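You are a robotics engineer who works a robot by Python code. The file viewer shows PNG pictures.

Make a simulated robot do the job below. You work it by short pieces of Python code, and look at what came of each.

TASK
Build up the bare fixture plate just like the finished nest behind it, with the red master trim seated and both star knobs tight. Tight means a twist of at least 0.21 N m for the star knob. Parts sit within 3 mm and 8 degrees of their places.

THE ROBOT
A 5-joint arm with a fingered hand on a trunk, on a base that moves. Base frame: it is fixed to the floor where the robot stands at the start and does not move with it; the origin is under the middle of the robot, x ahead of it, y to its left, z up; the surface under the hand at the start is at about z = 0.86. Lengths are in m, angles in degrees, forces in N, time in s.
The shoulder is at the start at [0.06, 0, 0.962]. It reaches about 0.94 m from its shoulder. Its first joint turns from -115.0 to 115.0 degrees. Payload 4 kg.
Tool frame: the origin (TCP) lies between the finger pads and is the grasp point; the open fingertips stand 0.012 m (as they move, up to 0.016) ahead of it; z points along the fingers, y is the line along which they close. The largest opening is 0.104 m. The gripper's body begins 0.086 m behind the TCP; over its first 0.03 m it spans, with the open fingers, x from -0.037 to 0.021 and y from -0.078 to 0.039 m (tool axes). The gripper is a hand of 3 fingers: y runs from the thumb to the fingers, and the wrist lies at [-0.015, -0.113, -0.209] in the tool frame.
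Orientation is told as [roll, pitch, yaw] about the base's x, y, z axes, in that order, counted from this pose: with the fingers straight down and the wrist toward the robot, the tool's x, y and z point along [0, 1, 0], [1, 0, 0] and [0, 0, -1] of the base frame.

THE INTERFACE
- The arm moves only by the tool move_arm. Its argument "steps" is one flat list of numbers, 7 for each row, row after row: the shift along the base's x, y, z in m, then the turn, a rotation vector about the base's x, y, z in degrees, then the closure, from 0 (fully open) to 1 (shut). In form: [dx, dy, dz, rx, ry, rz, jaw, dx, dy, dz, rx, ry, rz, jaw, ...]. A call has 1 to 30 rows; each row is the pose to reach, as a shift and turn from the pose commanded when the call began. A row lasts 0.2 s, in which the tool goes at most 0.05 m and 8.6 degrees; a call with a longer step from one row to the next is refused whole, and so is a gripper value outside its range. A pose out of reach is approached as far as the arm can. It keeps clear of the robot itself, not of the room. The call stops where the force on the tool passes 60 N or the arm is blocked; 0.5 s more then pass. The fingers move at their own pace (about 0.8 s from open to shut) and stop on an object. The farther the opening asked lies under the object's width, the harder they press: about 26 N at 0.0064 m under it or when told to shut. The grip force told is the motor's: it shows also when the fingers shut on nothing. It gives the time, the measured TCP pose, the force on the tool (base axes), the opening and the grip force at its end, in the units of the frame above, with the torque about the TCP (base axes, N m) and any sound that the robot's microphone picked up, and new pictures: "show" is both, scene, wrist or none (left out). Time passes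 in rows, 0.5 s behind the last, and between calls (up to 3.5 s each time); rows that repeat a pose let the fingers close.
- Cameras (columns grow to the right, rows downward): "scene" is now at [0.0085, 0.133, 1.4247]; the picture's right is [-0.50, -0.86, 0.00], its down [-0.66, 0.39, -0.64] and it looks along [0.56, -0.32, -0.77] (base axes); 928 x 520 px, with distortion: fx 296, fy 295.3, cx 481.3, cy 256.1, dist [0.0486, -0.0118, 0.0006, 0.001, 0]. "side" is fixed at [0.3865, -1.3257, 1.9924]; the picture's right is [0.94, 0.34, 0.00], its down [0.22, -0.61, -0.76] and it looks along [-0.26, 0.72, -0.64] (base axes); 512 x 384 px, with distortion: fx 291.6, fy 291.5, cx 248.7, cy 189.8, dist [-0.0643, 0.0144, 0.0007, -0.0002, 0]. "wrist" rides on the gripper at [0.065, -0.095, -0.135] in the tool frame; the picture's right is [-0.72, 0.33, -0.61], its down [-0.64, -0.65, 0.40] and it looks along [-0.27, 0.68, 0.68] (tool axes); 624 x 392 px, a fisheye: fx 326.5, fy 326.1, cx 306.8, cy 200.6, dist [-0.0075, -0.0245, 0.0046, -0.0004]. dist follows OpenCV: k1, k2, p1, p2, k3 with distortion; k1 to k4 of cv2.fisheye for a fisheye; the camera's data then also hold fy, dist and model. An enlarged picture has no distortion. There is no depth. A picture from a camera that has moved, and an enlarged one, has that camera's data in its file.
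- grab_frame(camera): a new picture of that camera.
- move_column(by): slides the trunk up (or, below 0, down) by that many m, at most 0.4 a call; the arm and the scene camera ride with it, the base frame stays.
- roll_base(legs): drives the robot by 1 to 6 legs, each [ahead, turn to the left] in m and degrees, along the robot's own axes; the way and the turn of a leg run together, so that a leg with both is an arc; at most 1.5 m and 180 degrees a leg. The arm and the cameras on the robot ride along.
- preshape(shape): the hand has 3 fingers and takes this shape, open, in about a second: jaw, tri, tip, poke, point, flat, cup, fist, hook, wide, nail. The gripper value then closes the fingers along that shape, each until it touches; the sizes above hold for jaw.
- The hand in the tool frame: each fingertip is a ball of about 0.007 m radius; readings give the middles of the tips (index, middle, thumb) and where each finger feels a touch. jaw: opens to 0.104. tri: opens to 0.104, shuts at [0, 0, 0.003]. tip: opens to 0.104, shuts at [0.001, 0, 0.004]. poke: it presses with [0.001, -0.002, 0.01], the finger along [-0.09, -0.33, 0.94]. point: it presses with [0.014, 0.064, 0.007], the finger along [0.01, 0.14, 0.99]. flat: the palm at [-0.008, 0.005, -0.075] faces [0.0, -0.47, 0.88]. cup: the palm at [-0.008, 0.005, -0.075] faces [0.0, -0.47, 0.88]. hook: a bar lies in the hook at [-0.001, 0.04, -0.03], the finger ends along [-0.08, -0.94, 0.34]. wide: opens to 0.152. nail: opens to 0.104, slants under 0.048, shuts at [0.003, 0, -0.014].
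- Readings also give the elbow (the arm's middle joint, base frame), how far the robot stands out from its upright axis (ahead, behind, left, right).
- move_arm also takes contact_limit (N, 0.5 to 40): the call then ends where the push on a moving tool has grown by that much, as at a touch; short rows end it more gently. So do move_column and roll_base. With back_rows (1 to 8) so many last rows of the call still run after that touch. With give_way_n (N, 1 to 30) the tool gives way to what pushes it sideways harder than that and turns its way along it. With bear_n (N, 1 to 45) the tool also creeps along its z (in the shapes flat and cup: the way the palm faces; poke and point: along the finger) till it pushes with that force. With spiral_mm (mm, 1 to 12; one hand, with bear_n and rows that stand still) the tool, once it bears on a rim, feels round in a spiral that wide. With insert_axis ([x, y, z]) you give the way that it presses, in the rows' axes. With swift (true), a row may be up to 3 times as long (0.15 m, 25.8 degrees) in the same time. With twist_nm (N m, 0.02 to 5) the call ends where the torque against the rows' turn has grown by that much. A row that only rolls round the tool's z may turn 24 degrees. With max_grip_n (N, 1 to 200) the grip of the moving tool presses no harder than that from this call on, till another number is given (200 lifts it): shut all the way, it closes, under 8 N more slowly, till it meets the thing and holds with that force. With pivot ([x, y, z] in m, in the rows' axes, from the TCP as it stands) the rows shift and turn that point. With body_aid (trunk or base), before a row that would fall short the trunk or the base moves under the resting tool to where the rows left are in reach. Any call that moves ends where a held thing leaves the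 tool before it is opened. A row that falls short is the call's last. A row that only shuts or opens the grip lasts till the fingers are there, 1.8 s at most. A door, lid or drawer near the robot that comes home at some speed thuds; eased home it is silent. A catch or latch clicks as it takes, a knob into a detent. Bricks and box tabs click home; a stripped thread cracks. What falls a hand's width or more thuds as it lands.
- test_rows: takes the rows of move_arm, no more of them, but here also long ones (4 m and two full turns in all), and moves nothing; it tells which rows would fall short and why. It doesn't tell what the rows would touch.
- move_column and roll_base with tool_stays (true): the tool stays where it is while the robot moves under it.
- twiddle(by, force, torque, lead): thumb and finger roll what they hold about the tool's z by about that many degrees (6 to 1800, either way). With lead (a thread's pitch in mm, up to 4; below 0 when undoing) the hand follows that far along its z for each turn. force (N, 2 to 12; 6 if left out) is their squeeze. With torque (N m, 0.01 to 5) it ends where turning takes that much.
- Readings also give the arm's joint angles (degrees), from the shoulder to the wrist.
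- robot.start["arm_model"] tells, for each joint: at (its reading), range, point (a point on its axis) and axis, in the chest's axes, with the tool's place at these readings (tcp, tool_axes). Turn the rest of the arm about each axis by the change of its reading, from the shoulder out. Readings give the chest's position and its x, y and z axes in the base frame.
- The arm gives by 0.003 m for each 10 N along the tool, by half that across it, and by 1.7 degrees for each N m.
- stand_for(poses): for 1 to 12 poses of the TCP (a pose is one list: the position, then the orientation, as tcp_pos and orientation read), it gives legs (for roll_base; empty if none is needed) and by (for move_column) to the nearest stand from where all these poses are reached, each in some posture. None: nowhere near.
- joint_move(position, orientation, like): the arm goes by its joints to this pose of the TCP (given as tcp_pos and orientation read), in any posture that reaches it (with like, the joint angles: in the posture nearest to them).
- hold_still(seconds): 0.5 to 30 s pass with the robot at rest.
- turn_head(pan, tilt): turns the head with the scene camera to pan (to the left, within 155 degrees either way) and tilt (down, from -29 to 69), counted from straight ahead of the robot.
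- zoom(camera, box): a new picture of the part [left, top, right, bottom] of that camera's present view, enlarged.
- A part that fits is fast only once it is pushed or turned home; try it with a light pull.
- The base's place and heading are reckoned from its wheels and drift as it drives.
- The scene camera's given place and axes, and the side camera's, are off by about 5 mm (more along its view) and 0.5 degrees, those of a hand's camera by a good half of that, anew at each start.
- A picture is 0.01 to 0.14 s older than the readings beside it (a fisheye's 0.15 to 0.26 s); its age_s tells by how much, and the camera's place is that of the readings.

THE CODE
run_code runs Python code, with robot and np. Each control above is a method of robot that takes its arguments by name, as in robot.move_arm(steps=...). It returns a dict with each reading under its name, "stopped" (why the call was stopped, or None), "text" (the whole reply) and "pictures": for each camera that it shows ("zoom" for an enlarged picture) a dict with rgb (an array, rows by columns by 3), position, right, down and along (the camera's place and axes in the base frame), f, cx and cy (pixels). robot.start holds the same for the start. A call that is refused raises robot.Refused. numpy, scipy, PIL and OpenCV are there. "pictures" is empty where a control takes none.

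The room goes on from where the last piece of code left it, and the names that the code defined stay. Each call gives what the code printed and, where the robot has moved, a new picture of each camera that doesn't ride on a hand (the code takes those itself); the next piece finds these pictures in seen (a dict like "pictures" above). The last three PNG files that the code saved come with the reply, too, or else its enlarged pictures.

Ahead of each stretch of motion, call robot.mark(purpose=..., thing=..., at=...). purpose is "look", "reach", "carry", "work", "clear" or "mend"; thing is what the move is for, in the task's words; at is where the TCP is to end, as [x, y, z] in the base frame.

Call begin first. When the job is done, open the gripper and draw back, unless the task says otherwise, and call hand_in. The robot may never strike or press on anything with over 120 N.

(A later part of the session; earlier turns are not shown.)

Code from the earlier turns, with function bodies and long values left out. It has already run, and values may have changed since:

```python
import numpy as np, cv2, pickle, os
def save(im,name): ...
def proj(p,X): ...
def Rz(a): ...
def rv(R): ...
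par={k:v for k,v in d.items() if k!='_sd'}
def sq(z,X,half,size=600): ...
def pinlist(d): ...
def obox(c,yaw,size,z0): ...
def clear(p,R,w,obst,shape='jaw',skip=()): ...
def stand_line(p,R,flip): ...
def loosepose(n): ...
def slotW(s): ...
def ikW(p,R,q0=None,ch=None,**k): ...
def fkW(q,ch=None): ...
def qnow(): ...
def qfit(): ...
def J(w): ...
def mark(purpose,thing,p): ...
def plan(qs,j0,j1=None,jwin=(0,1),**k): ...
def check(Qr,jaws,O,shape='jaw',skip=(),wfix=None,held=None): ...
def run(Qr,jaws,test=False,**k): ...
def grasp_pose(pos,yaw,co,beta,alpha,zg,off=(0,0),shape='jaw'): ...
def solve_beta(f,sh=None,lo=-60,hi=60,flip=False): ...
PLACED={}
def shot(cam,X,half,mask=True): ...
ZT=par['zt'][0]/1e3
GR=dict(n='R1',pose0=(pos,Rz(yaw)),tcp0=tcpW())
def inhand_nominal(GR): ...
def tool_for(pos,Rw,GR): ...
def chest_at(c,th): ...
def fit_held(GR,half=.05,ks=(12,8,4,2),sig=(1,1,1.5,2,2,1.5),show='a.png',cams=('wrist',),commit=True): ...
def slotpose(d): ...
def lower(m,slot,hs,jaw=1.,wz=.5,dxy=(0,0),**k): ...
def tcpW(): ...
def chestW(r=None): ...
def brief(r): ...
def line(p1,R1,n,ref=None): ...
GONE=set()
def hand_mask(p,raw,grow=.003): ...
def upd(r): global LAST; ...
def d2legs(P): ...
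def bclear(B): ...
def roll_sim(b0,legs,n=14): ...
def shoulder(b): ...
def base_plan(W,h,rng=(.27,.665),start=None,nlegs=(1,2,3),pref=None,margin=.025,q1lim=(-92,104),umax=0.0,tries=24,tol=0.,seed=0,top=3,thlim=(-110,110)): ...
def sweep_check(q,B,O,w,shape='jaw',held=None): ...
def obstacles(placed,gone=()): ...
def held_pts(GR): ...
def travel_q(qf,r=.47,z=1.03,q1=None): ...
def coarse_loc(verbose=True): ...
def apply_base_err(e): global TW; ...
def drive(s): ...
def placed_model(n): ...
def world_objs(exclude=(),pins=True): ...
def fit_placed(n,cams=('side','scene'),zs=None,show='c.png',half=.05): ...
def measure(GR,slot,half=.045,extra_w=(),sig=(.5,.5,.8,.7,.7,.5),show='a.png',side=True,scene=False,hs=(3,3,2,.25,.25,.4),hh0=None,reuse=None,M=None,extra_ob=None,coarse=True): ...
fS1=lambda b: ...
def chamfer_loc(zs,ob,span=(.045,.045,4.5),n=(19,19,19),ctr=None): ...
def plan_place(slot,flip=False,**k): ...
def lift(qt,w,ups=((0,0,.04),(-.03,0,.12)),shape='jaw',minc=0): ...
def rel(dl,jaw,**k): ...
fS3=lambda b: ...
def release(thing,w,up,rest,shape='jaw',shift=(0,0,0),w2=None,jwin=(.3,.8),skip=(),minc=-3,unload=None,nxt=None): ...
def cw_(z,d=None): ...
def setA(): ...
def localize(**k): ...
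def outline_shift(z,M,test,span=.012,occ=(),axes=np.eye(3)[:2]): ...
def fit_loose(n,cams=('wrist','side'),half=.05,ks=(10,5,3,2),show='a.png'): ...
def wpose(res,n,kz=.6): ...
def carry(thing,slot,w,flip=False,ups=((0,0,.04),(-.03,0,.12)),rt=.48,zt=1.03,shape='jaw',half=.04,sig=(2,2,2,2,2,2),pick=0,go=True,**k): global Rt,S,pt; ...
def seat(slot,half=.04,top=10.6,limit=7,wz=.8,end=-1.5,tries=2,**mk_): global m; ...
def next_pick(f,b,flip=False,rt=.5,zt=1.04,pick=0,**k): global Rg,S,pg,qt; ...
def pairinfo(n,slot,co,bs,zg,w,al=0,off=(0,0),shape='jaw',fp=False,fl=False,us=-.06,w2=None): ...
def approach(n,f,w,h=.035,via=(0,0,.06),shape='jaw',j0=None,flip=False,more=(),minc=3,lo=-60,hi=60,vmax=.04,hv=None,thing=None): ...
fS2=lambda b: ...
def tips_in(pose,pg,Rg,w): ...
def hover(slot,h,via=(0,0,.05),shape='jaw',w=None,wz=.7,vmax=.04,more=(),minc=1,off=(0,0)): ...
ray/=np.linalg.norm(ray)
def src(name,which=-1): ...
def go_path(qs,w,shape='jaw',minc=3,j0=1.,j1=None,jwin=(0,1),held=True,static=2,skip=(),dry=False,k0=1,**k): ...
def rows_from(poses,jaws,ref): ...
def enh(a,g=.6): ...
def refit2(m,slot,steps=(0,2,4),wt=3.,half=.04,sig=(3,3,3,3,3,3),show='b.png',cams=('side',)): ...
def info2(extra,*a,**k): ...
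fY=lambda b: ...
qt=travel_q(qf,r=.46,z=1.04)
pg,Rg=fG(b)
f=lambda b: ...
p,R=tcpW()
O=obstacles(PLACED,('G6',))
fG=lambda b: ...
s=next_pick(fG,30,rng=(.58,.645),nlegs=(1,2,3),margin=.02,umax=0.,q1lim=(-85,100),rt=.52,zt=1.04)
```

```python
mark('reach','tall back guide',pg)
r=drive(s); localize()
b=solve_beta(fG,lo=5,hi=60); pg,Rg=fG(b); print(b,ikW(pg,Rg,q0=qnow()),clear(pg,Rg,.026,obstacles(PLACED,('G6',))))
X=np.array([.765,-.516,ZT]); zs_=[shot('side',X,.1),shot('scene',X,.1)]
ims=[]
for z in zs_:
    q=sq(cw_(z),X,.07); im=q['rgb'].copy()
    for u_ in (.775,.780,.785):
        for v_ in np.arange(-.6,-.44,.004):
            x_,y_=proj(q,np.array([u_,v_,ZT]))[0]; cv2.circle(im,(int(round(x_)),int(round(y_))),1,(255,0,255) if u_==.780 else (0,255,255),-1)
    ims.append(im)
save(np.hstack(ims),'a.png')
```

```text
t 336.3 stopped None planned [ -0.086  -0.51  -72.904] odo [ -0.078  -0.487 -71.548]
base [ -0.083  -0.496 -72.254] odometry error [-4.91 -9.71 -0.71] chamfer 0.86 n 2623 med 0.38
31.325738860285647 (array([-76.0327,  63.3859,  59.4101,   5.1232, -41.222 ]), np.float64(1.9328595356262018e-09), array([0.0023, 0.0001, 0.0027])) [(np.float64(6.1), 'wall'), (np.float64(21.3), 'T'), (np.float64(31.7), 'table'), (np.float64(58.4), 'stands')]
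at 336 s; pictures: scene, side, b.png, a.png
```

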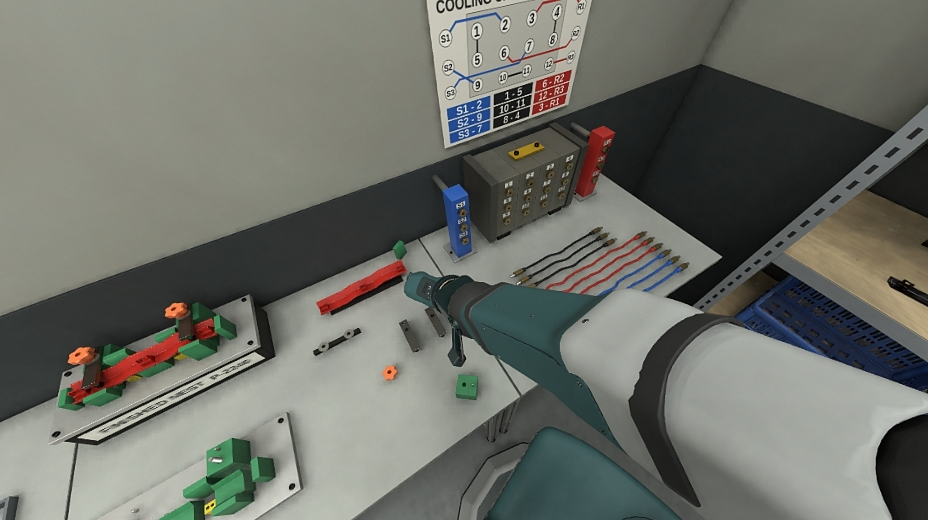

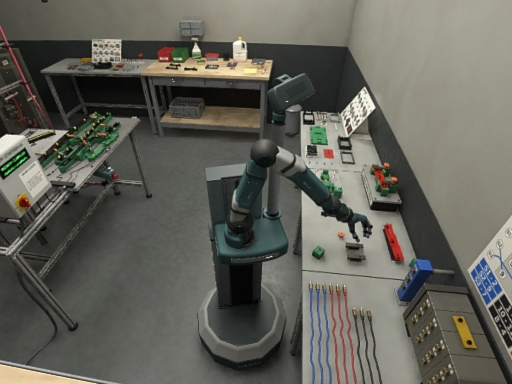

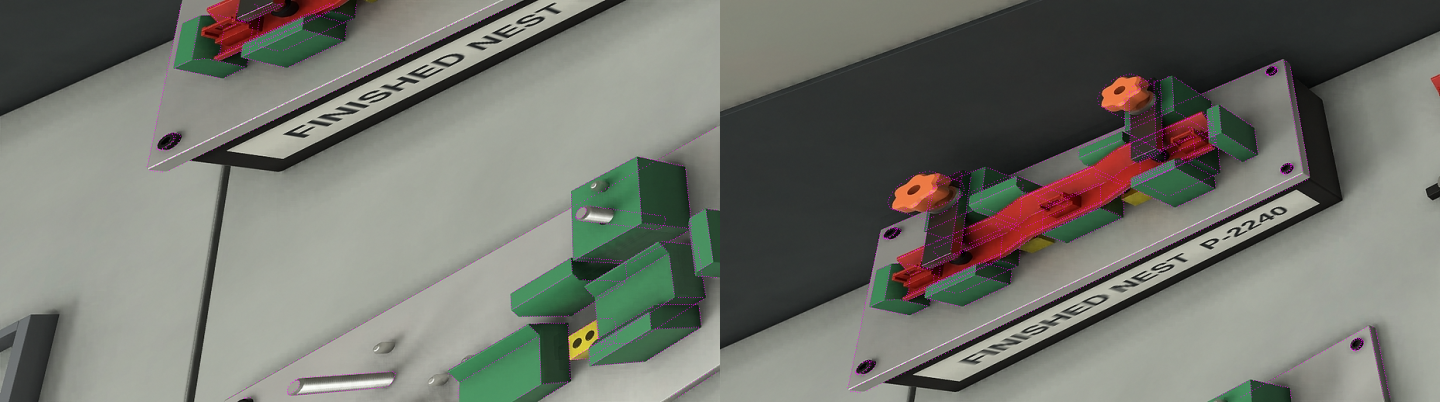

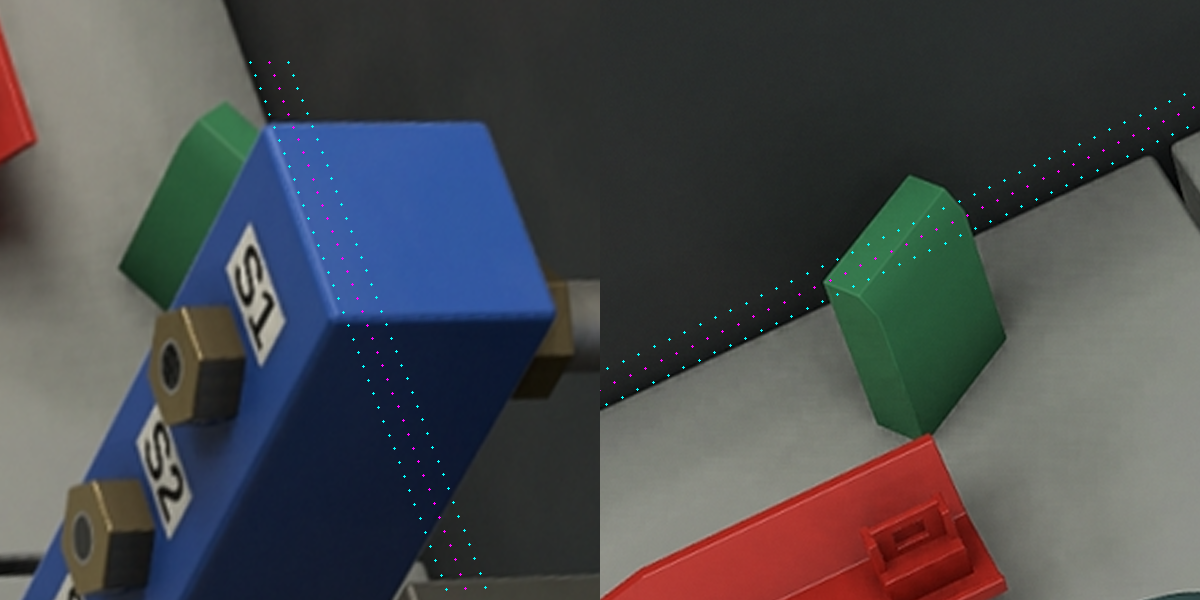

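```python
def line_pts(cam,X,half):
    z=shot(cam,X,half); q=sq(cw_(z),X,half*.8); g=cv2.GaussianBlur(q['rgb'].astype(np.float32).mean(2),(0,0),1.5); return q,g
qa_,ga_=line_pts('scene',np.array([.78,-.45,1.0]),.12); qb_,gb_=line_pts('side',np.array([.78,-.35,1.0]),.15)
save(np.hstack([qa_['rgb'],qb_['rgb']]),'a.png')
def score(u,z,q,g,vs):
    P=np.c_[u+(vs+.45)*np.tan(np.radians(.7)),vs,np.full(len(vs),z)]
    a=proj(q,P+[0,0,.0015]); b=proj(q,P-[0,0,.0015]); f=lambda x:cv2.remap(g,x[None,:,0].astype(np.float32),x[None,:,1].astype(np.float32),cv2.INTER_LINEAR)[0]
    return np.median(f(a)-f(b))
for u_ in (.770,.775,.780,.785,.790,.80):
    zz=np.arange(.95,1.06,.0002)
    print(u_,[round(zz[np.argmax([score(u_,z,q,g,vs) for z in zz])],4) for q,g,vs in((qa_,ga_,np.arange(-.5,-.4,.005)),(qb_,gb_,np.arange(-.4,-.3,.005)))])
```

```text
0.77 [np.float64(0.9502), np.float64(0.9648)]
0.775 [np.float64(1.0364), np.float64(0.9596)]
0.78 [np.float64(1.0322), np.float64(0.9672)]
0.785 [np.float64(1.0274), np.float64(0.963)]
0.79 [np.float64(1.0234), np.float64(0.9516)]
0.8 [np.float64(1.0548), np.float64(1.0062)]
at 336 s; pictures: a.png
```

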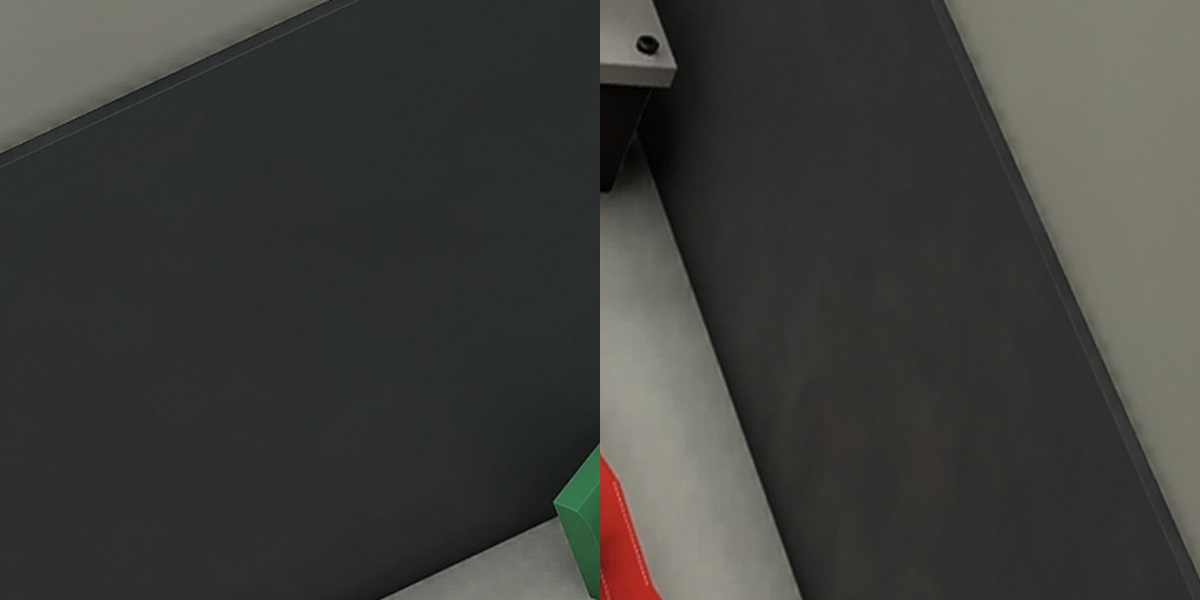

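```python
def ridge(q,p0,p1,n=20):
    g=cv2.GaussianBlur(q['rgb'].astype(np.float32).mean(2),(0,0),1.); p0,p1=np.array(p0,float),np.array(p1,float); t=(p1-p0)/np.linalg.norm(p1-p0); nr=np.array([-t[1],t[0]]); o=[]
    for a in np.linspace(.08,.92,n):
        s=np.arange(-5,5.01,.25); P=p0+(p1-p0)*a+s[:,None]*nr
        v=sum(cv2.remap(g,(P+k*t)[None,:,0].astype(np.float32),(P+k*t)[None,:,1].astype(np.float32),cv2.INTER_LINEAR)[0] for k in range(-6,7,2))
        o.append(P[np.argmax(v[4:-4]*2-v[:-8]-v[8:])+4])
    return np.array(o)
pl=[]
for q,p0,p1 in((qa_,(0,167),(362,0)),(qb_,(331,0),(594,600))):
    P=ridge(q,p0,p1); D=ray(q,P); n=np.linalg.svd(D)[2][-1]; pl.append((n,n@q['position'])); print(P[[0,-1]].round(1))
for v_ in (-.35,-.45,-.52):
    A=np.array([[p[0][0],p[0][2]] for p in pl]); print(v_,np.linalg.solve(A,[p[1]-p[0][1]*v_ for p in pl]))
```

```text
[[ 28.8 153.2]
 [332.1  11.3]]
[[351.6  48.2]
 [573.2 551.9]]
-0.35 [0.7774 1.1007]
-0.45 [0.7759 1.1011]
-0.52 [0.7748 1.1014]
at 336 s; pictures: none, as the robot has not moved
```

```python
_ob3=obstacles
def obstacles(placed,gone=()):
    O=_ob3(placed,gone); O['wall']=[obox([.8827,0],-.87,(.2,4,2),0)]; return O
fG=lambda b:grasp_pose(*loosepose('G6'),180,b,8,.041,off=(.001,.003))
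b=solve_beta(fG,lo=5,hi=60); pg,Rg=fG(b); print(b,[clear(pg,Rg,w,obstacles(PLACED,('G6',)))[0] for w in (.0136,.022,.026)],tips_in(loosepose('G6'),pg,Rg,.024))
r=approach('G6',fG,.025,hv=(-.007,-.002,.031),via=(-.04,0,.05),lo=5,hi=60)
res,zs=fit_loose('G6',cams=('wrist',))
```

```text
32.56350139855679 [(np.float64(8.8), 'wall'), (np.float64(6.9), 'wall'), (np.float64(6.1), 'wall')] [[-17.9  -4.2  39.2]
 [-17.9   9.7  48.1]
 [ 19.8   3.5  38.4]]
rows 11 min clearance (np.float64(11.7), 'G6', 10)  q end [-75.9  58.3  64.6   3.6 -42.2]
beta 32.6 q [-76.   62.8  61.3   2.5 -42.1] at grasp [(np.float64(6.3), 'wall'), (np.float64(20.6), 'T'), (np.float64(31.5), 'table'), (np.float64(58.0), 'stands')]
t 339.6 W [ 727.2 -521.3  933.9] ori [-32.8  -6.7  35.9] F(W) [0.2 0.5 0.1] M [0.02, 0.03, -0.01] w 0.0246 g 0.0 q [-75.9  57.8  65.8   3.  -42.1] chest z 1.1197 stopped None
    fingertips: [[0.0062, 0.0194, 0.0036], [-0.0115, 0.0202, 0.004], [-0.0007, -0.021, 0.0029]]
wrist [ 735.12 -518.55 -147.47   -1.11] delta [-1.49 -2.76  0.71] {(0, 'G6'): (239, 0.3)}
at 340 s; pictures: scene, side, a.png
```

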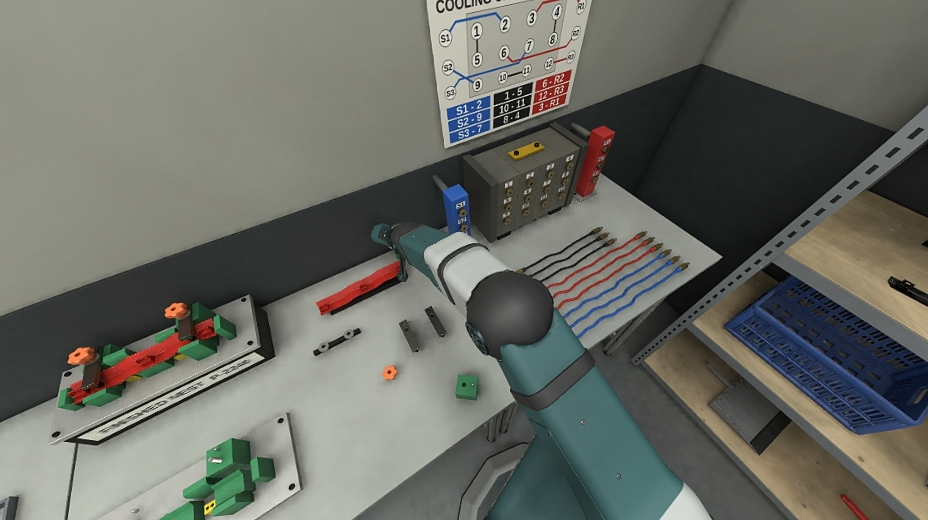

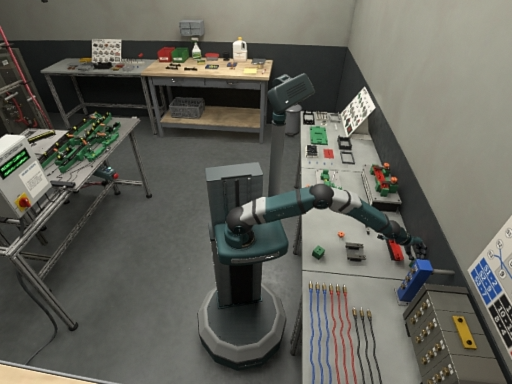

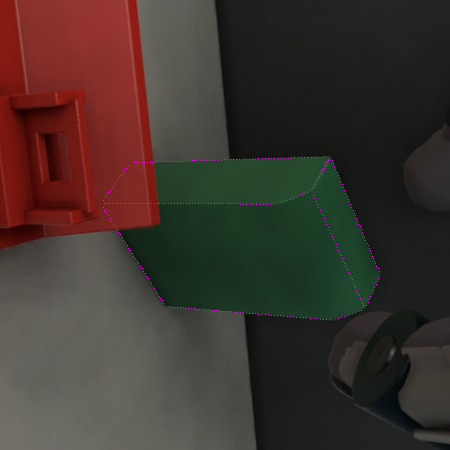

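```python
def grab2(n,pose,f,w0,w1,grip,via=(),shape='jaw',vmax=.015,flip=False,lo=-60,hi=60,beta=None,limit=None,wrot=None):
    global GR
    b=solve_beta(f,flip=flip,lo=lo,hi=hi) if beta is None else beta; pg,Rg=f(b)
    qg,e,rr=ikW(pg,Rg,q0=qnow(),wrot=wrot); print('beta %.1f'%b,'q',qg.round(1),rr.round(2))
    Qr,js=plan([*[ikW(pg+np.array(v),Rg,q0=qnow(),wrot=wrot)[0] for v in via],qg],J(w0),J(w1),vmax=vmax,ease=1.5)
    Qr=np.vstack([Qr,qg,qg]); js=np.r_[js,1,1]
    k={} if limit is None else dict(contact_limit=limit)
    r=run(Qr,js,max_grip_n=grip,**k)
    print('err',((tcpW()[0]-pg)*1e3).round(2),rv(tcpW()[1]@Rg.T).round(2))
    GR=dict(n=n,pose0=(pose[0],Rz(pose[1])),tcp0=tcpW()); GR['t'],GR['R']=inhand_nominal(GR); GONE.add(n); return r
pose=wpose(res,'G6'); f=lambda b:grasp_pose(*pose,180,b,8,.041,off=(.0008,.003))
r=grab2('G6',pose,f,.025,.025,15,via=[(0,0,.028)],lo=5,hi=60,vmax=.01,limit=6)
x=fit_held(GR,half=.045,ks=(16,8,4,2),sig=(2,2,2,3,3,3),commit=False)
```

```text
beta 33.8 q [-75.9  62.4  62.7   0.9 -43.4] [0. 0. 0.]
t 342.8 W [ 734.7 -519.1  905.2] ori [-34.1  -6.7  37. ] F(W) [-0.5 -0.4 -0.1] M [-0.01, 0.0, -0.02] w 0.0084 g 14.7 q [-76.1  62.   63.1   0.8 -43.4] chest z 1.1197 stopped None
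    fingertips: [[0.0059, 0.0101, 0.0036], [-0.0113, 0.0099, 0.0039], [-0.0005, -0.0129, 0.0031]] | touch: [[0.0059, 0.0065, 0.0043], [-0.0113, 0.0049, 0.0035], [0.0003, -0.0076, 0.0022]]
err [0.54 0.35 1.6 ] [ 0.02 -0.07  0.02]
in-hand change [ 0.52 -1.21 -1.93 -3.26  0.27 -0.14] [0.07 0.14 0.17 0.09 0.07 0.11] {(0, 'G6'): (178, 0.28)}
at 343 s; pictures: scene, side, a.png
```

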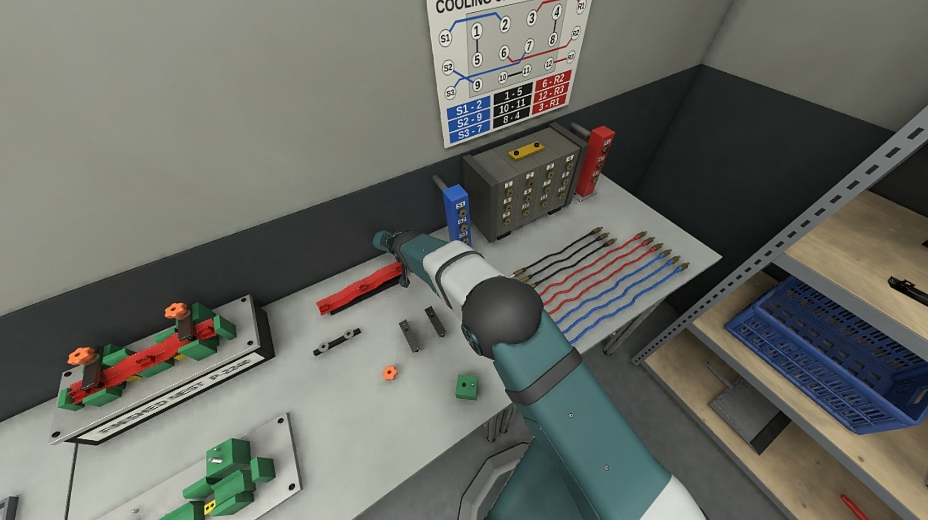

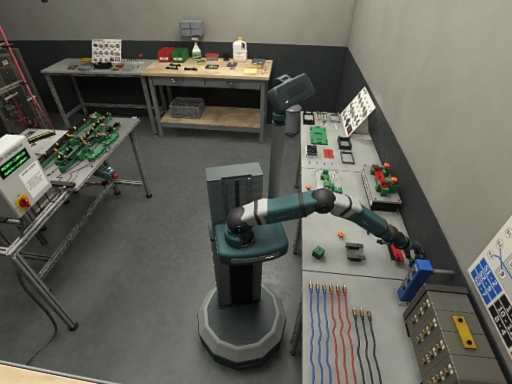

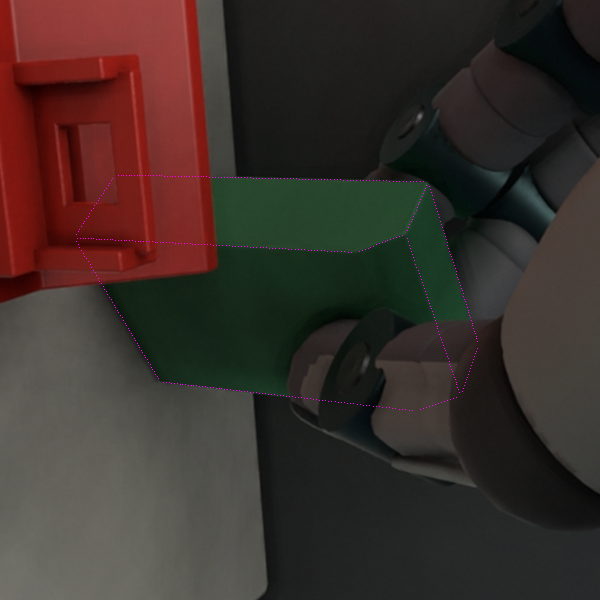

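```python
x=fit_held(GR,half=.045,ks=(16,8,4,2),sig=(2,2,2,3,3,3))
carry('tall back guide','bL',.014,half=.045,rng=(.38,.6),pref=lambda b,r:.3*abs(b[2]+90),nlegs=(2,),margin=.02,umax=0.,q1lim=(-88,100),rt=.54,zt=1.05,ups=((-.006,0,.06),(-.04,0,.14)))
```

```text
in-hand change [ 0.55 -1.25 -1.98 -3.28  0.26 -0.14] [0.07 0.14 0.16 0.09 0.07 0.11] {(0, 'G6'): (178, 0.25)}
0 cost 1.61 legs [[-0.255, -18.422], [-0.721, -0.287]] end [ -0.105   0.475 -91.223] r 0.460 q1 -58 clear 0.034
1 cost 3.75 legs [[-0.424, 146.192], [0.893, -6.598]] end [-0.1    0.341 67.081] r 0.425 q1 100 clear 0.043
final q [-58.3  37.4 109.6 -18.9 -45.3]
sweep clearance (np.float64(81.5), 'held-G1') tcp u 0.33..0.45 v -0.70..0.11 z 1.050
rows 13 min clearance (np.float64(13.9), 'wall', 0)  q end [-58.3  10.5 124.3  -6.8 -45.3]
t 346.1 W [ 454.2 -699.5 1046.9] ori [-34.1  -3.9  20.7] F(W) [ 0.2 -1.  -1. ] M [-0.01, 0.01, 0.03] w 0.0091 g 15.0 q [-58.4  10.4 124.9  -7.2 -45.4] chest z 1.1197 stopped None
    fingertips: [[0.0059, 0.0101, 0.0036], [-0.0113, 0.0099, 0.0039], [-0.0005, -0.0129, 0.0031]] | touch: [[0.0053, 0.0058, 0.0042], [-0.0106, 0.0053, 0.0035], [0.0001, -0.0086, 0.0032]]
in-hand change [ 0.01 -0.61 -0.65 -1.44 -1.54  0.9 ] [0.04 0.08 0.11 0.06 0.07 0.05] {(0, 'G6'): (252, 0.24)}
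0 cost 1.60 legs [[-0.257, -18.48], [-0.715, -0.279]] end [ -0.105   0.471 -91.265] r 0.466 q1 -59 clear 0.033
t 351.2 stopped None planned [ -0.105   0.471 -91.265] odo [ -0.105   0.462 -90.864]
    ['touch: [[0.0071, 0.0057, 0.0033], [-0.0109, 0.0061, 0.0037], [0.0005, -0.0077, 0.0033]]']
base [ -0.107   0.467 -91.242] odometry error [-2.71  5.17 -0.38] chamfer 0.47 n 1940 med 0.31
at slot q [-59.3  37.2 108.6 -15.4 -44.6] pos err 0.0 rot [ 0.2  -0.13  0.24]
at 351 s; pictures: scene, side, a.png, b.png
```

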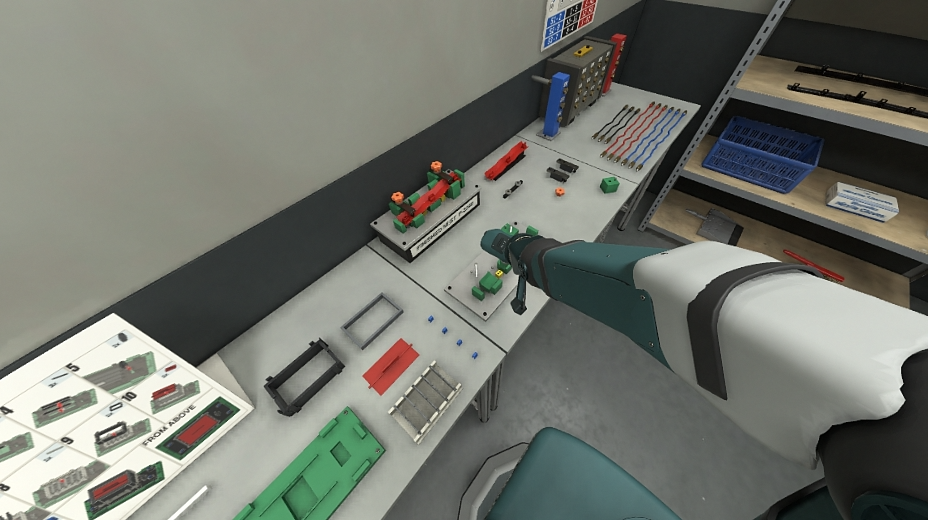

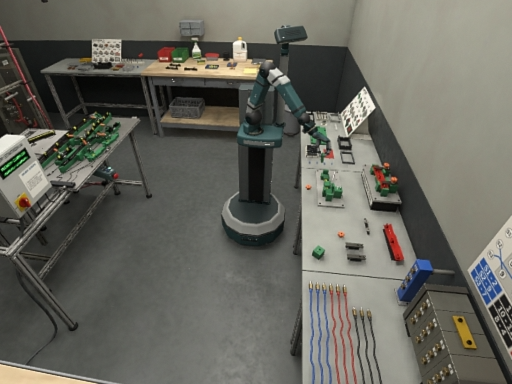

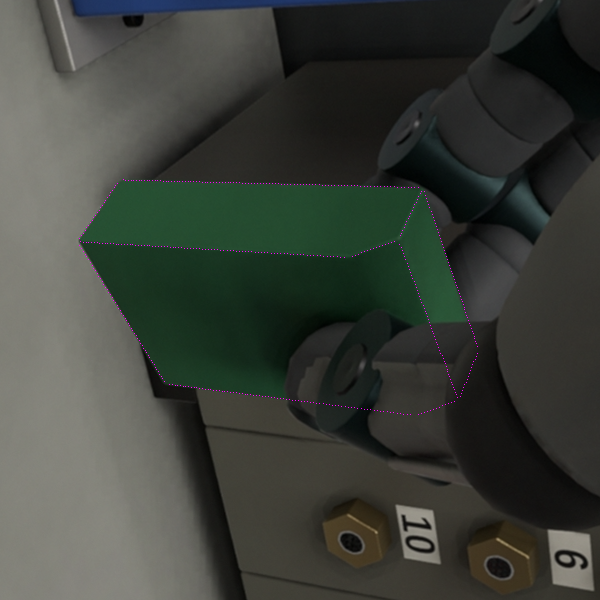

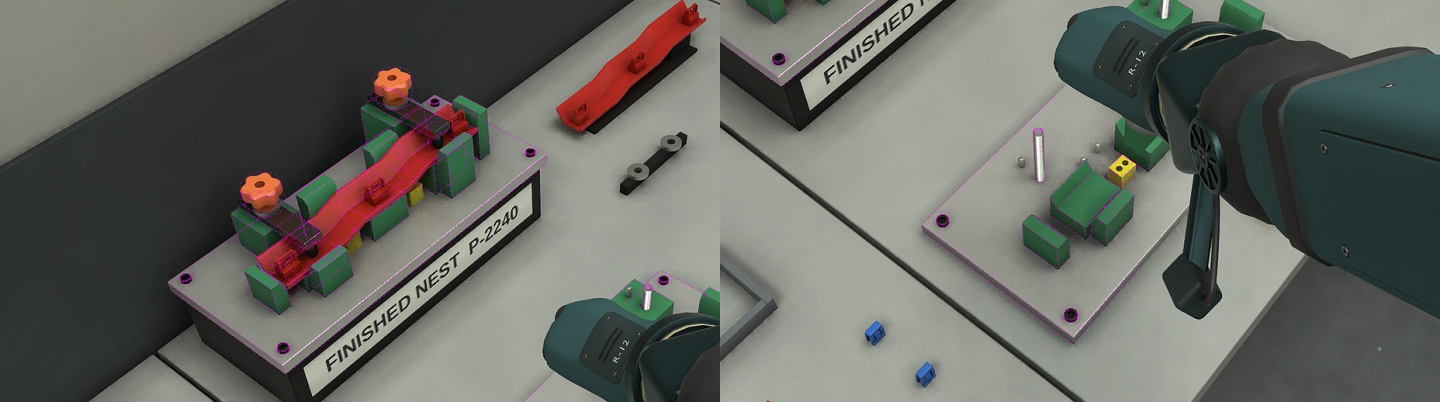

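```python
x=fit_held(GR,half=.045,ks=(16,8,4,2),sig=(2,2,2,3,3,3),show='b.png')
ps,ys=slotW('bL'); pt,Rt=tool_for(ps,Rz(ys),GR); print(clear(pt,Rt,.0125,obstacles(PLACED,GONE),'jaw'))
r=hover('bL',.018,via=(.002,-.002,.055),w=.014,off=(.002,-.002),wz=1.)
m=measure(GR,'bL',half=.045,sig=(.6,.6,.6,1.2,1.2,1.2))
```

```text
in-hand change [ 0.05  0.29  0.36  0.27  0.58 -0.67] [0.04 0.09 0.12 0.07 0.07 0.07] {(0, 'G6'): (246, 0.24)}
[(np.float64(5.3), 'studL'), (np.float64(7.8), 'S3'), (np.float64(18.6), 'S2'), (np.float64(18.7), 'Y1')]
residual rot [ 0.41 -0.26  0.5 ]
rows 7 min clearance (np.float64(4.8), 'held-S3', 6)  q end [-59.2  35.1 108.7 -14.3 -44.5]
t 353.1 W [414.4  60.2 934.8] ori [-32.8  -3.3   1.9] F(W) [-0.4  0.5 -0.3] M [-0.02, 0.02, -0.01] w 0.009 g 14.7 q [-59.4  35.4 108.3 -14.2 -44.4] chest z 1.1203 stopped None
    mean force: [-0.28, 0.09, -0.55] | fingertips: [[0.0059, 0.0101, 0.0036], [-0.0107, 0.0104, 0.0041], [-0.0005, -0.0129, 0.0031]] | touch: [[0.0056, 0.0058, 0.004], [-0.0112, 0.0058, 0.0028], [0.0004, -0.0085, 0.0024]]
x [-0.25  0.38  0.54  0.48  0.13  0.54] hh [ 2.44 -0.23 -0.93  0.19  0.44  0.13] side [ 0.01 -0.22] {'wrist': (6011, 0.59), 'wrist*': (441, 0.32), 'side': (928, 0.27), 'side*': (36, 0.39)}
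OFFSET from seat mm [ 7.55 -4.27 17.03] rot [0.74 0.23 0.01]
at 353 s; pictures: scene, side, b.png, a.png
```

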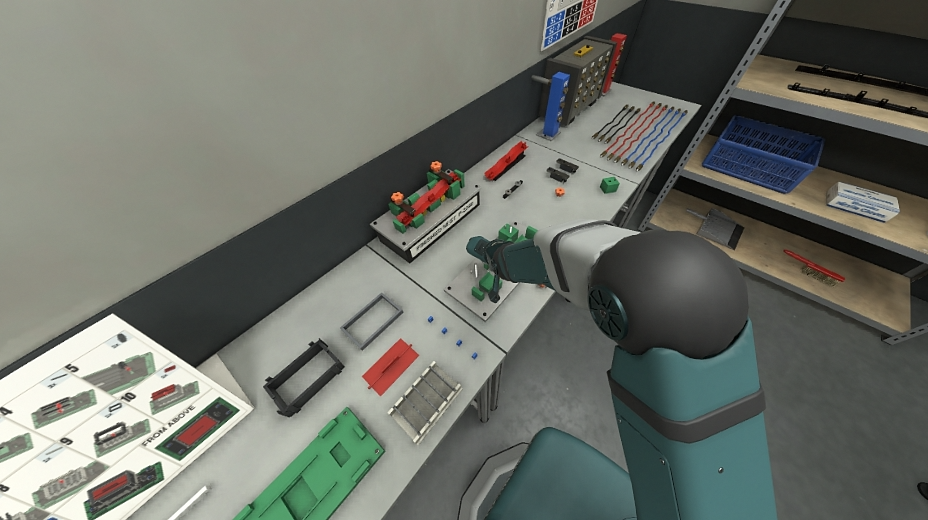

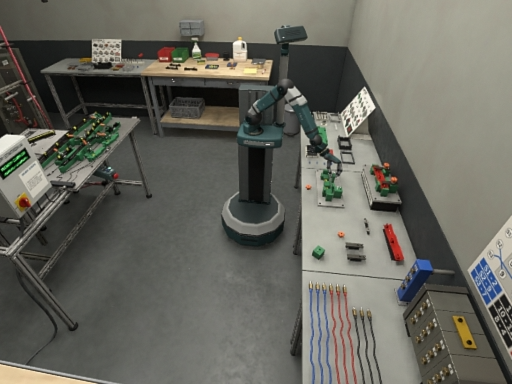

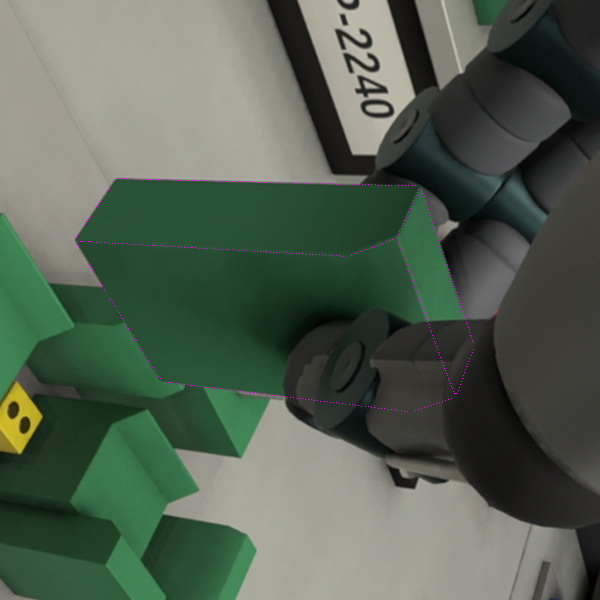

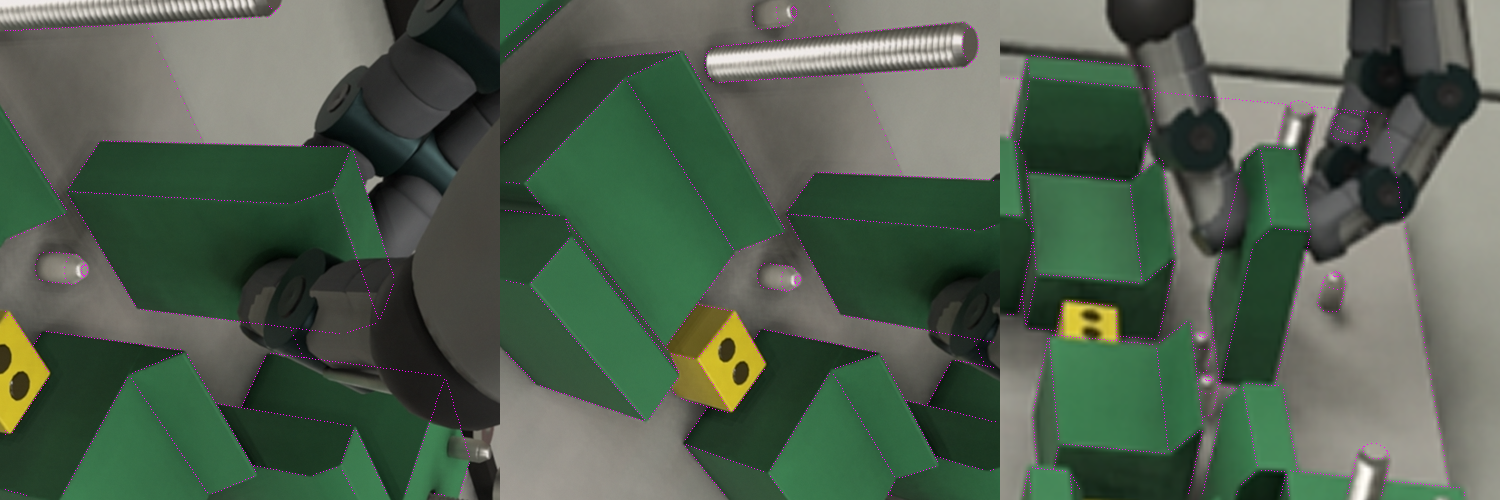

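```python
r=lower(m,'bL',[16,14,12,11.3,10.6,9,7,4.5,2.5,1,0,-.8],wz=1.,contact_limit=5)
m=measure(GR,'bL',half=.045,sig=(.6,.6,.6,2,2,2),hh0=m['d']['hh'])
```

```text
residual rot [ 0.23 -0.14  0.28] q [-59.4  36.7 110.4 -18.3 -44.8]
t 355.9 W [405.4  65.5 917.6] ori [-33.1  -3.7   1.9] F(W) [ 0.8 -0.6 -0.2] M [0.03, -0.04, 0.05] w 0.009 g 15.3 q [-59.3  36.4 110.8 -18.2 -44.6] chest z 1.1203 stopped None
    fingertips: [[0.0059, 0.0101, 0.0036], [-0.0107, 0.0104, 0.0041], [-0.0005, -0.0129, 0.0031]] | touch: [[0.0056, 0.0056, 0.0037], [-0.0118, 0.0055, 0.0043], [-0.0003, -0.0082, 0.0029]]
by readings: offset [-1.18  0.82 -0.15] rot [ 0.44 -0.14  0.02]
x [ 0.03  0.14  0.06 -1.38 -1.44  0.8 ] hh [2.23 0.1  1.24 0.1  0.42 0.18] side [ 0.02 -0.25] {'wrist': (5647, 0.64), 'wrist*': (411, 0.34), 'side': (891, 0.26), 'side*': (26, 0.48)}
OFFSET from seat mm [0.05 0.03 1.93] rot [-1.04 -1.82  0.08]
at 356 s; pictures: scene, side, a.png
```

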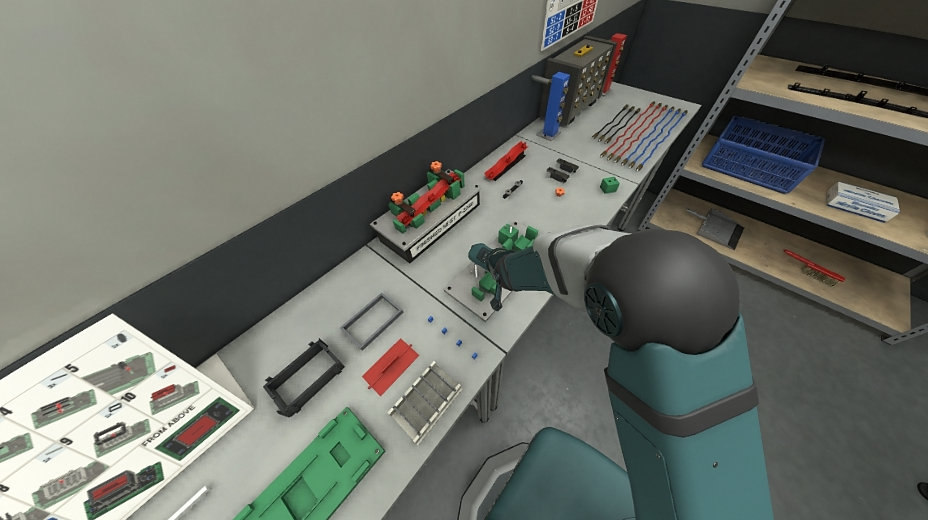

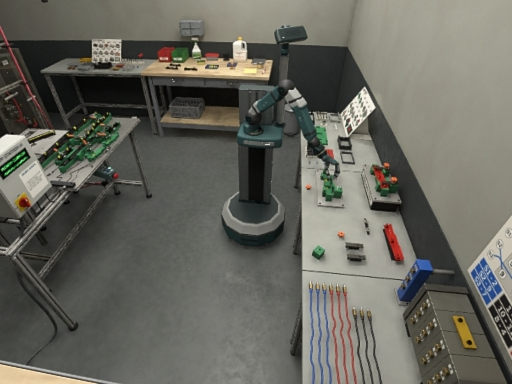

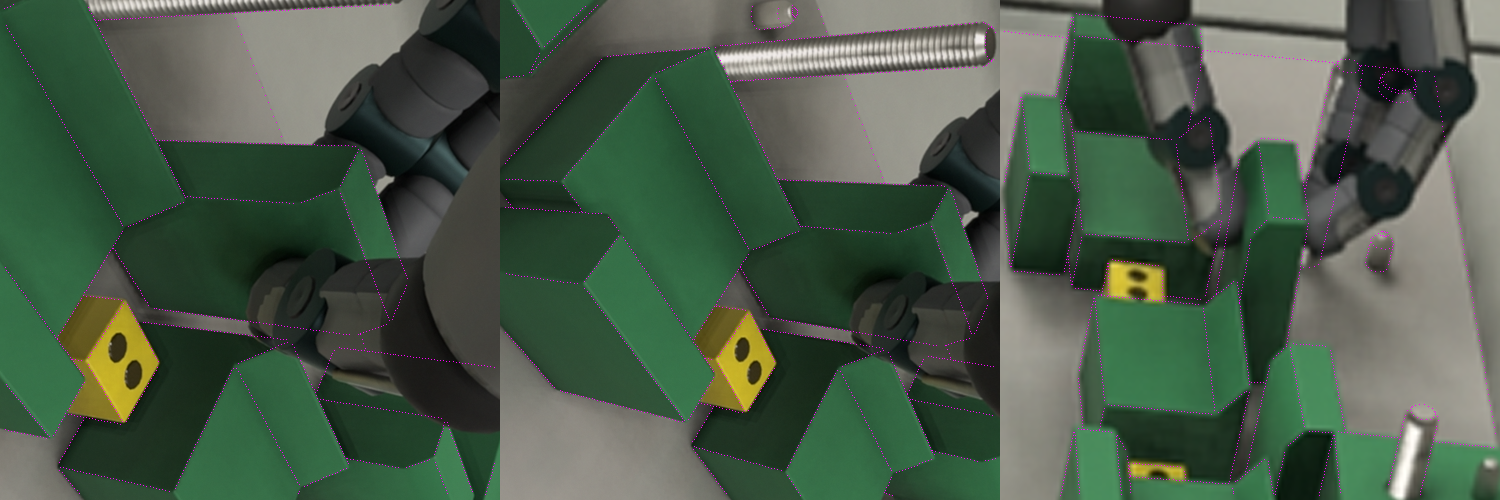

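```python
PLACED['G6']='bL'
for zg in (.032,.034): pairinfo('R2','rL',0,(5,10,15,20,25),zg,.056,fp=True,w2=.044,us=-.05)
pairinfo('R2','rL',-90,(-50,-40,-30),.028,.056,fp=True,w2=.040,us=-.05)
pairinfo('R2','rL',-90,(-50,-40,-30),.028,.056,fp=True,w2=.040,us=-.05,off=(.006,0))
pairinfo('R2','rL',0,(10,15),.032,.056,fp=True,w2=.044,us=-.05,al=-5)
print(par['rd'],par['rh'],slotpose(par)['rL'],pinlist(par)['rL'],par['sd'],par['sh'])
```

```text
R2 rL b 5 | az 44.9 v -0.82 r 0.597 table:23.9 C1:102.3 C2:104.1 | az -7.3 v 0.16 r 0.374 S2:0 studL:13 G6:16.9
R2 rL b 10 | az 38.5 v -0.76 r 0.559 table:23.3 C1:100.9 C2:101.7 | az -13.7 v 0.22 r 0.382 S2:-0 studL:13 G6:17.1
R2 rL b 15 | az 32.5 v -0.71 r 0.536 table:22.7 C2:98.7 C1:99.1 | az -19.7 v 0.28 r 0.394 S2:-0.1 studL:13 pin_rL:17.1
R2 rL b 20 | az 27.1 v -0.67 r 0.523 table:22.1 C2:92.7 C1:97 | az -25.1 v 0.34 r 0.410 S2:-0.2 studL:13 pin_rL:16.6
R2 rL b 25 | az 22.2 v -0.64 r 0.518 table:21.6 C2:82.2 stands:90.2 | az -30.0 v 0.40 r 0.429 S2:-0.2 studL:13 pin_rL:16.1
R2 rL b 5 | az 44.9 v -0.82 r 0.597 table:25.9 C1:102.7 C2:104.5 | az -7.3 v 0.16 r 0.374 S2:1.7 studL:13 G6:16.9
R2 rL b 10 | az 38.5 v -0.76 r 0.559 table:25.3 C1:101.4 C2:102.4 | az -13.7 v 0.22 r 0.382 S2:1.6 studL:13 G6:17.1
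R2 rL b 15 | az 32.5 v -0.71 r 0.536 table:24.7 C2:99.4 C1:99.8 | az -19.7 v 0.28 r 0.394 S2:1.5 studL:13 G6:17.1
R2 rL b 20 | az 27.1 v -0.67 r 0.523 table:24.1 C2:94.6 C1:97.8 | az -25.1 v 0.34 r 0.410 S2:1.4 studL:13 G6:17.1
R2 rL b 25 | az 22.2 v -0.64 r 0.518 table:23.6 C2:84.2 stands:92.2 | az -30.0 v 0.40 r 0.429 S2:1.4 studL:13 G6:17.1
R2 rL b -50 | az 7.0 v -0.49 r 0.549 table:13 C1:40.9 stands:51.5 | az -45.2 v 0.54 r 0.445 G6:-15.6 S3:6.7 S2:9.9
R2 rL b -40 | az 2.0 v -0.46 r 0.530 table:14.2 C1:62.3 C2:70.9 | az -50.3 v 0.63 r 0.528 G6:-14.7 S3:10.3 S2:11.9
R2 rL b -30 | az -4.9 v -0.42 r 0.513 table:15.6 C1:83 C2:84.2 | az -57.2 v 0.79 r 0.676 G6:-12.7 S2:13.9 S3:14.2
R2 rL b -50 | az 7.0 v -0.49 r 0.545 table:13 C1:41.3 stands:52.4 | az -45.2 v 0.54 r 0.454 G6:-14.9 S3:6.8 plate:13
R2 rL b -40 | az 2.0 v -0.47 r 0.526 table:14.2 C1:63.3 C2:69.7 | az -50.3 v 0.63 r 0.538 G6:-13 S3:11.2 plate:14.2
R2 rL b -30 | az -4.9 v -0.43 r 0.509 table:15.6 C2:84.1 C1:84.8 | az -57.2 v 0.80 r 0.687 G6:-10.7 plate:15.6 studL:16.1
R2 rL b 10 | az 36.0 v -0.74 r 0.527 table:20.3 C1:102.9 C2:103.3 | az -16.3 v 0.25 r 0.406 S2:2.2 studL:12.8 pin_rL:15.4
R2 rL b 15 | az 29.0 v -0.69 r 0.505 table:19.8 C2:100.5 C1:101.6 | az -23.2 v 0.32 r 0.424 S2:2 studL:12.8 pin_rL:15
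[43.6716 39.7006] [53.7782 37.7789] (np.float64(37.10035679528079), np.float64(79.96194911273298), 0) [(np.float64(50.01684009565229), np.float64(79.9867690072008))] [34.5927 43.7778  7.0987  9.0172] [33.5435 17.6131 25.6   ]
at 356 s; pictures: none, as the robot has not moved
```

```python
fR=lambda b:grasp_pose(*loosepose('R2'),0,b,0,.0312)
pg,Rg=fR(13); W_,h_=stand_line(pg,Rg,True); S=base_plan(W_,h_,rng=(.5,.62),nlegs=(1,2,3),margin=.022,umax=0.,q1lim=(-88,100)); s=S[0]
qf=ikW(pg,Rg,ch=chest_at(s['b'][:2],s['b'][2]),q0=np.array([0,0,0,0,150.]))[0]; qt=travel_q(qf,r=.42,z=1.03); print(qf.round(1),qt.round(1))
c=sweep_check(qt,s['B'],obstacles(PLACED),.07)
r=release('tall back guide',.022,(0,0,.075),[],w2=.03,jwin=(.5,1),skip=('G6',),minc=2)
fit_placed('G6')
```

```text
0 cost 2.06 legs [[0.946, -2.235], [0.219, 40.584]] end [ -0.089  -0.685 -53.128] r 0.547 q1 -88 clear 0.037
1 cost 2.17 legs [[0.162, -3.094], [0.725, 0.763], [0.283, 40.68]] end [ -0.09   -0.686 -53.128] r 0.548 q1 -88 clear 0.040
2 cost 4.00 legs [[0.098, 132.772], [-0.357, 50.516], [-0.95, 4.867]] end [-0.104 -0.833 96.678] r 0.618 q1 62 clear 0.024
[-88.   46.2  89.   83.7 159. ] [-88.   32.5  88.2  98.2 159. ]
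sweep clearance (np.float64(96.3), 'G1') tcp u 0.26..0.31 v -0.58..0.31 z 1.030
rows 4 min clearance (np.float64(17.9), 'studL', 0)  q end [-59.3  27.2 110.3  -8.6 -44.5]
t 358.2 W [403.9  66.3 993.5] ori [-33.   -3.5   2. ] F(W) [ 0.3 -0.1 -1. ] M [0.01, -0.01, -0.01] w 0.029 g 0.0 q [-59.4  26.8 110.6  -8.3 -44.5] chest z 1.1203 stopped None
    fingertips: [[0.006, 0.0219, 0.0046], [-0.0113, 0.0224, 0.0037], [0.0001, -0.0231, 0.0034]]
G6 in bL du,dv,dyaw,dz [0.07 0.28 0.26 0.19] sd [0.09 0.12 0.28 0.2 ] {'side': (30, 0.12), 'scene': (47, 0.11)}
at 358 s; pictures: scene, side, c.png
```

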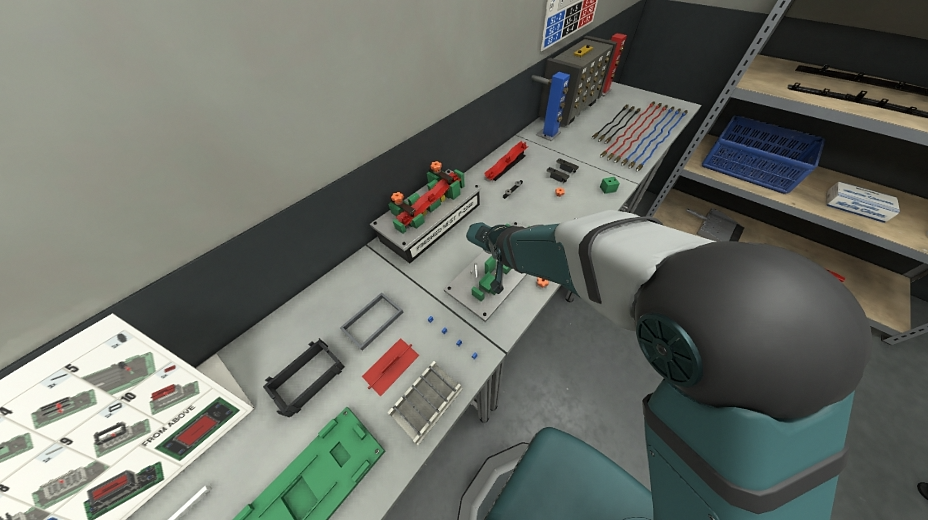

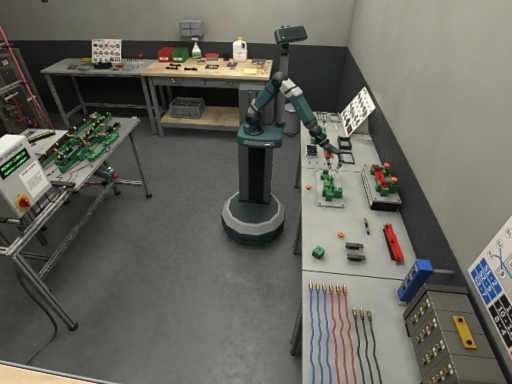

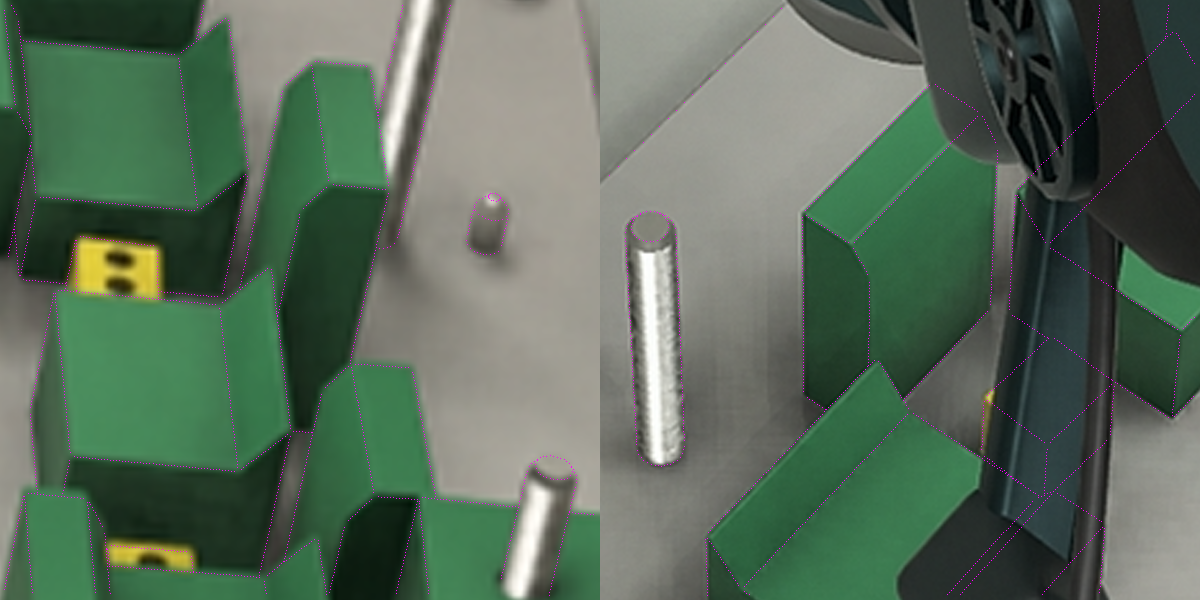

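```python
mark('reach','low riser',pg)
p,R=tcpW(); qa=ikW(p+[-.01,.01,.04],R,q0=qnow())[0]
Qr,js=plan([qa,qt],J(.03),J(.064),wmax=10.5); print(len(Qr)); c,lim=check(Qr,js,obstacles(PLACED,GONE),'jaw'); assert c>15 and not lim and len(Qr)<=30
tx=robot.test_rows(steps=rows_from([fkW(q) for q in Qr[:30]],js[:30],fkW(qfit())))['text'].split('\n')[0]; assert 'every row' in tx,tx
r=run(Qr,js,swift=True)
r=drive(s); localize()
print(solve_beta(fR,flip=True))
```

```text
23
rows 23 min clearance (np.float64(62.6), 'studL', 0)  q end [-88.   32.5  88.2  98.2 159. ]
t 363.2 W [ 310.8  377.4 1028.9] ori [ -13.3   -0.3 -166.7] F(W) [-0.4  0.1 -0.8] M [0.02, 0.05, 0.0] w 0.0624 g 0.1 q [-87.9  33.   87.7  98.5 158.6] chest z 1.1203 stopped None
    fingertips: [[0.0062, 0.0383, 0.0046], [-0.0107, 0.0393, 0.0042], [0.0004, -0.0396, 0.0036]]
t 369.9 stopped None planned [ -0.089  -0.685 -53.128] odo [ -0.069  -0.68  -50.596]
base [ -0.07   -0.688 -51.766] odometry error [-1.37 -7.89 -1.17] chamfer 0.77 n 2652 med 0.35
11.28687012854267
at 370 s; pictures: scene, side, b.png
```

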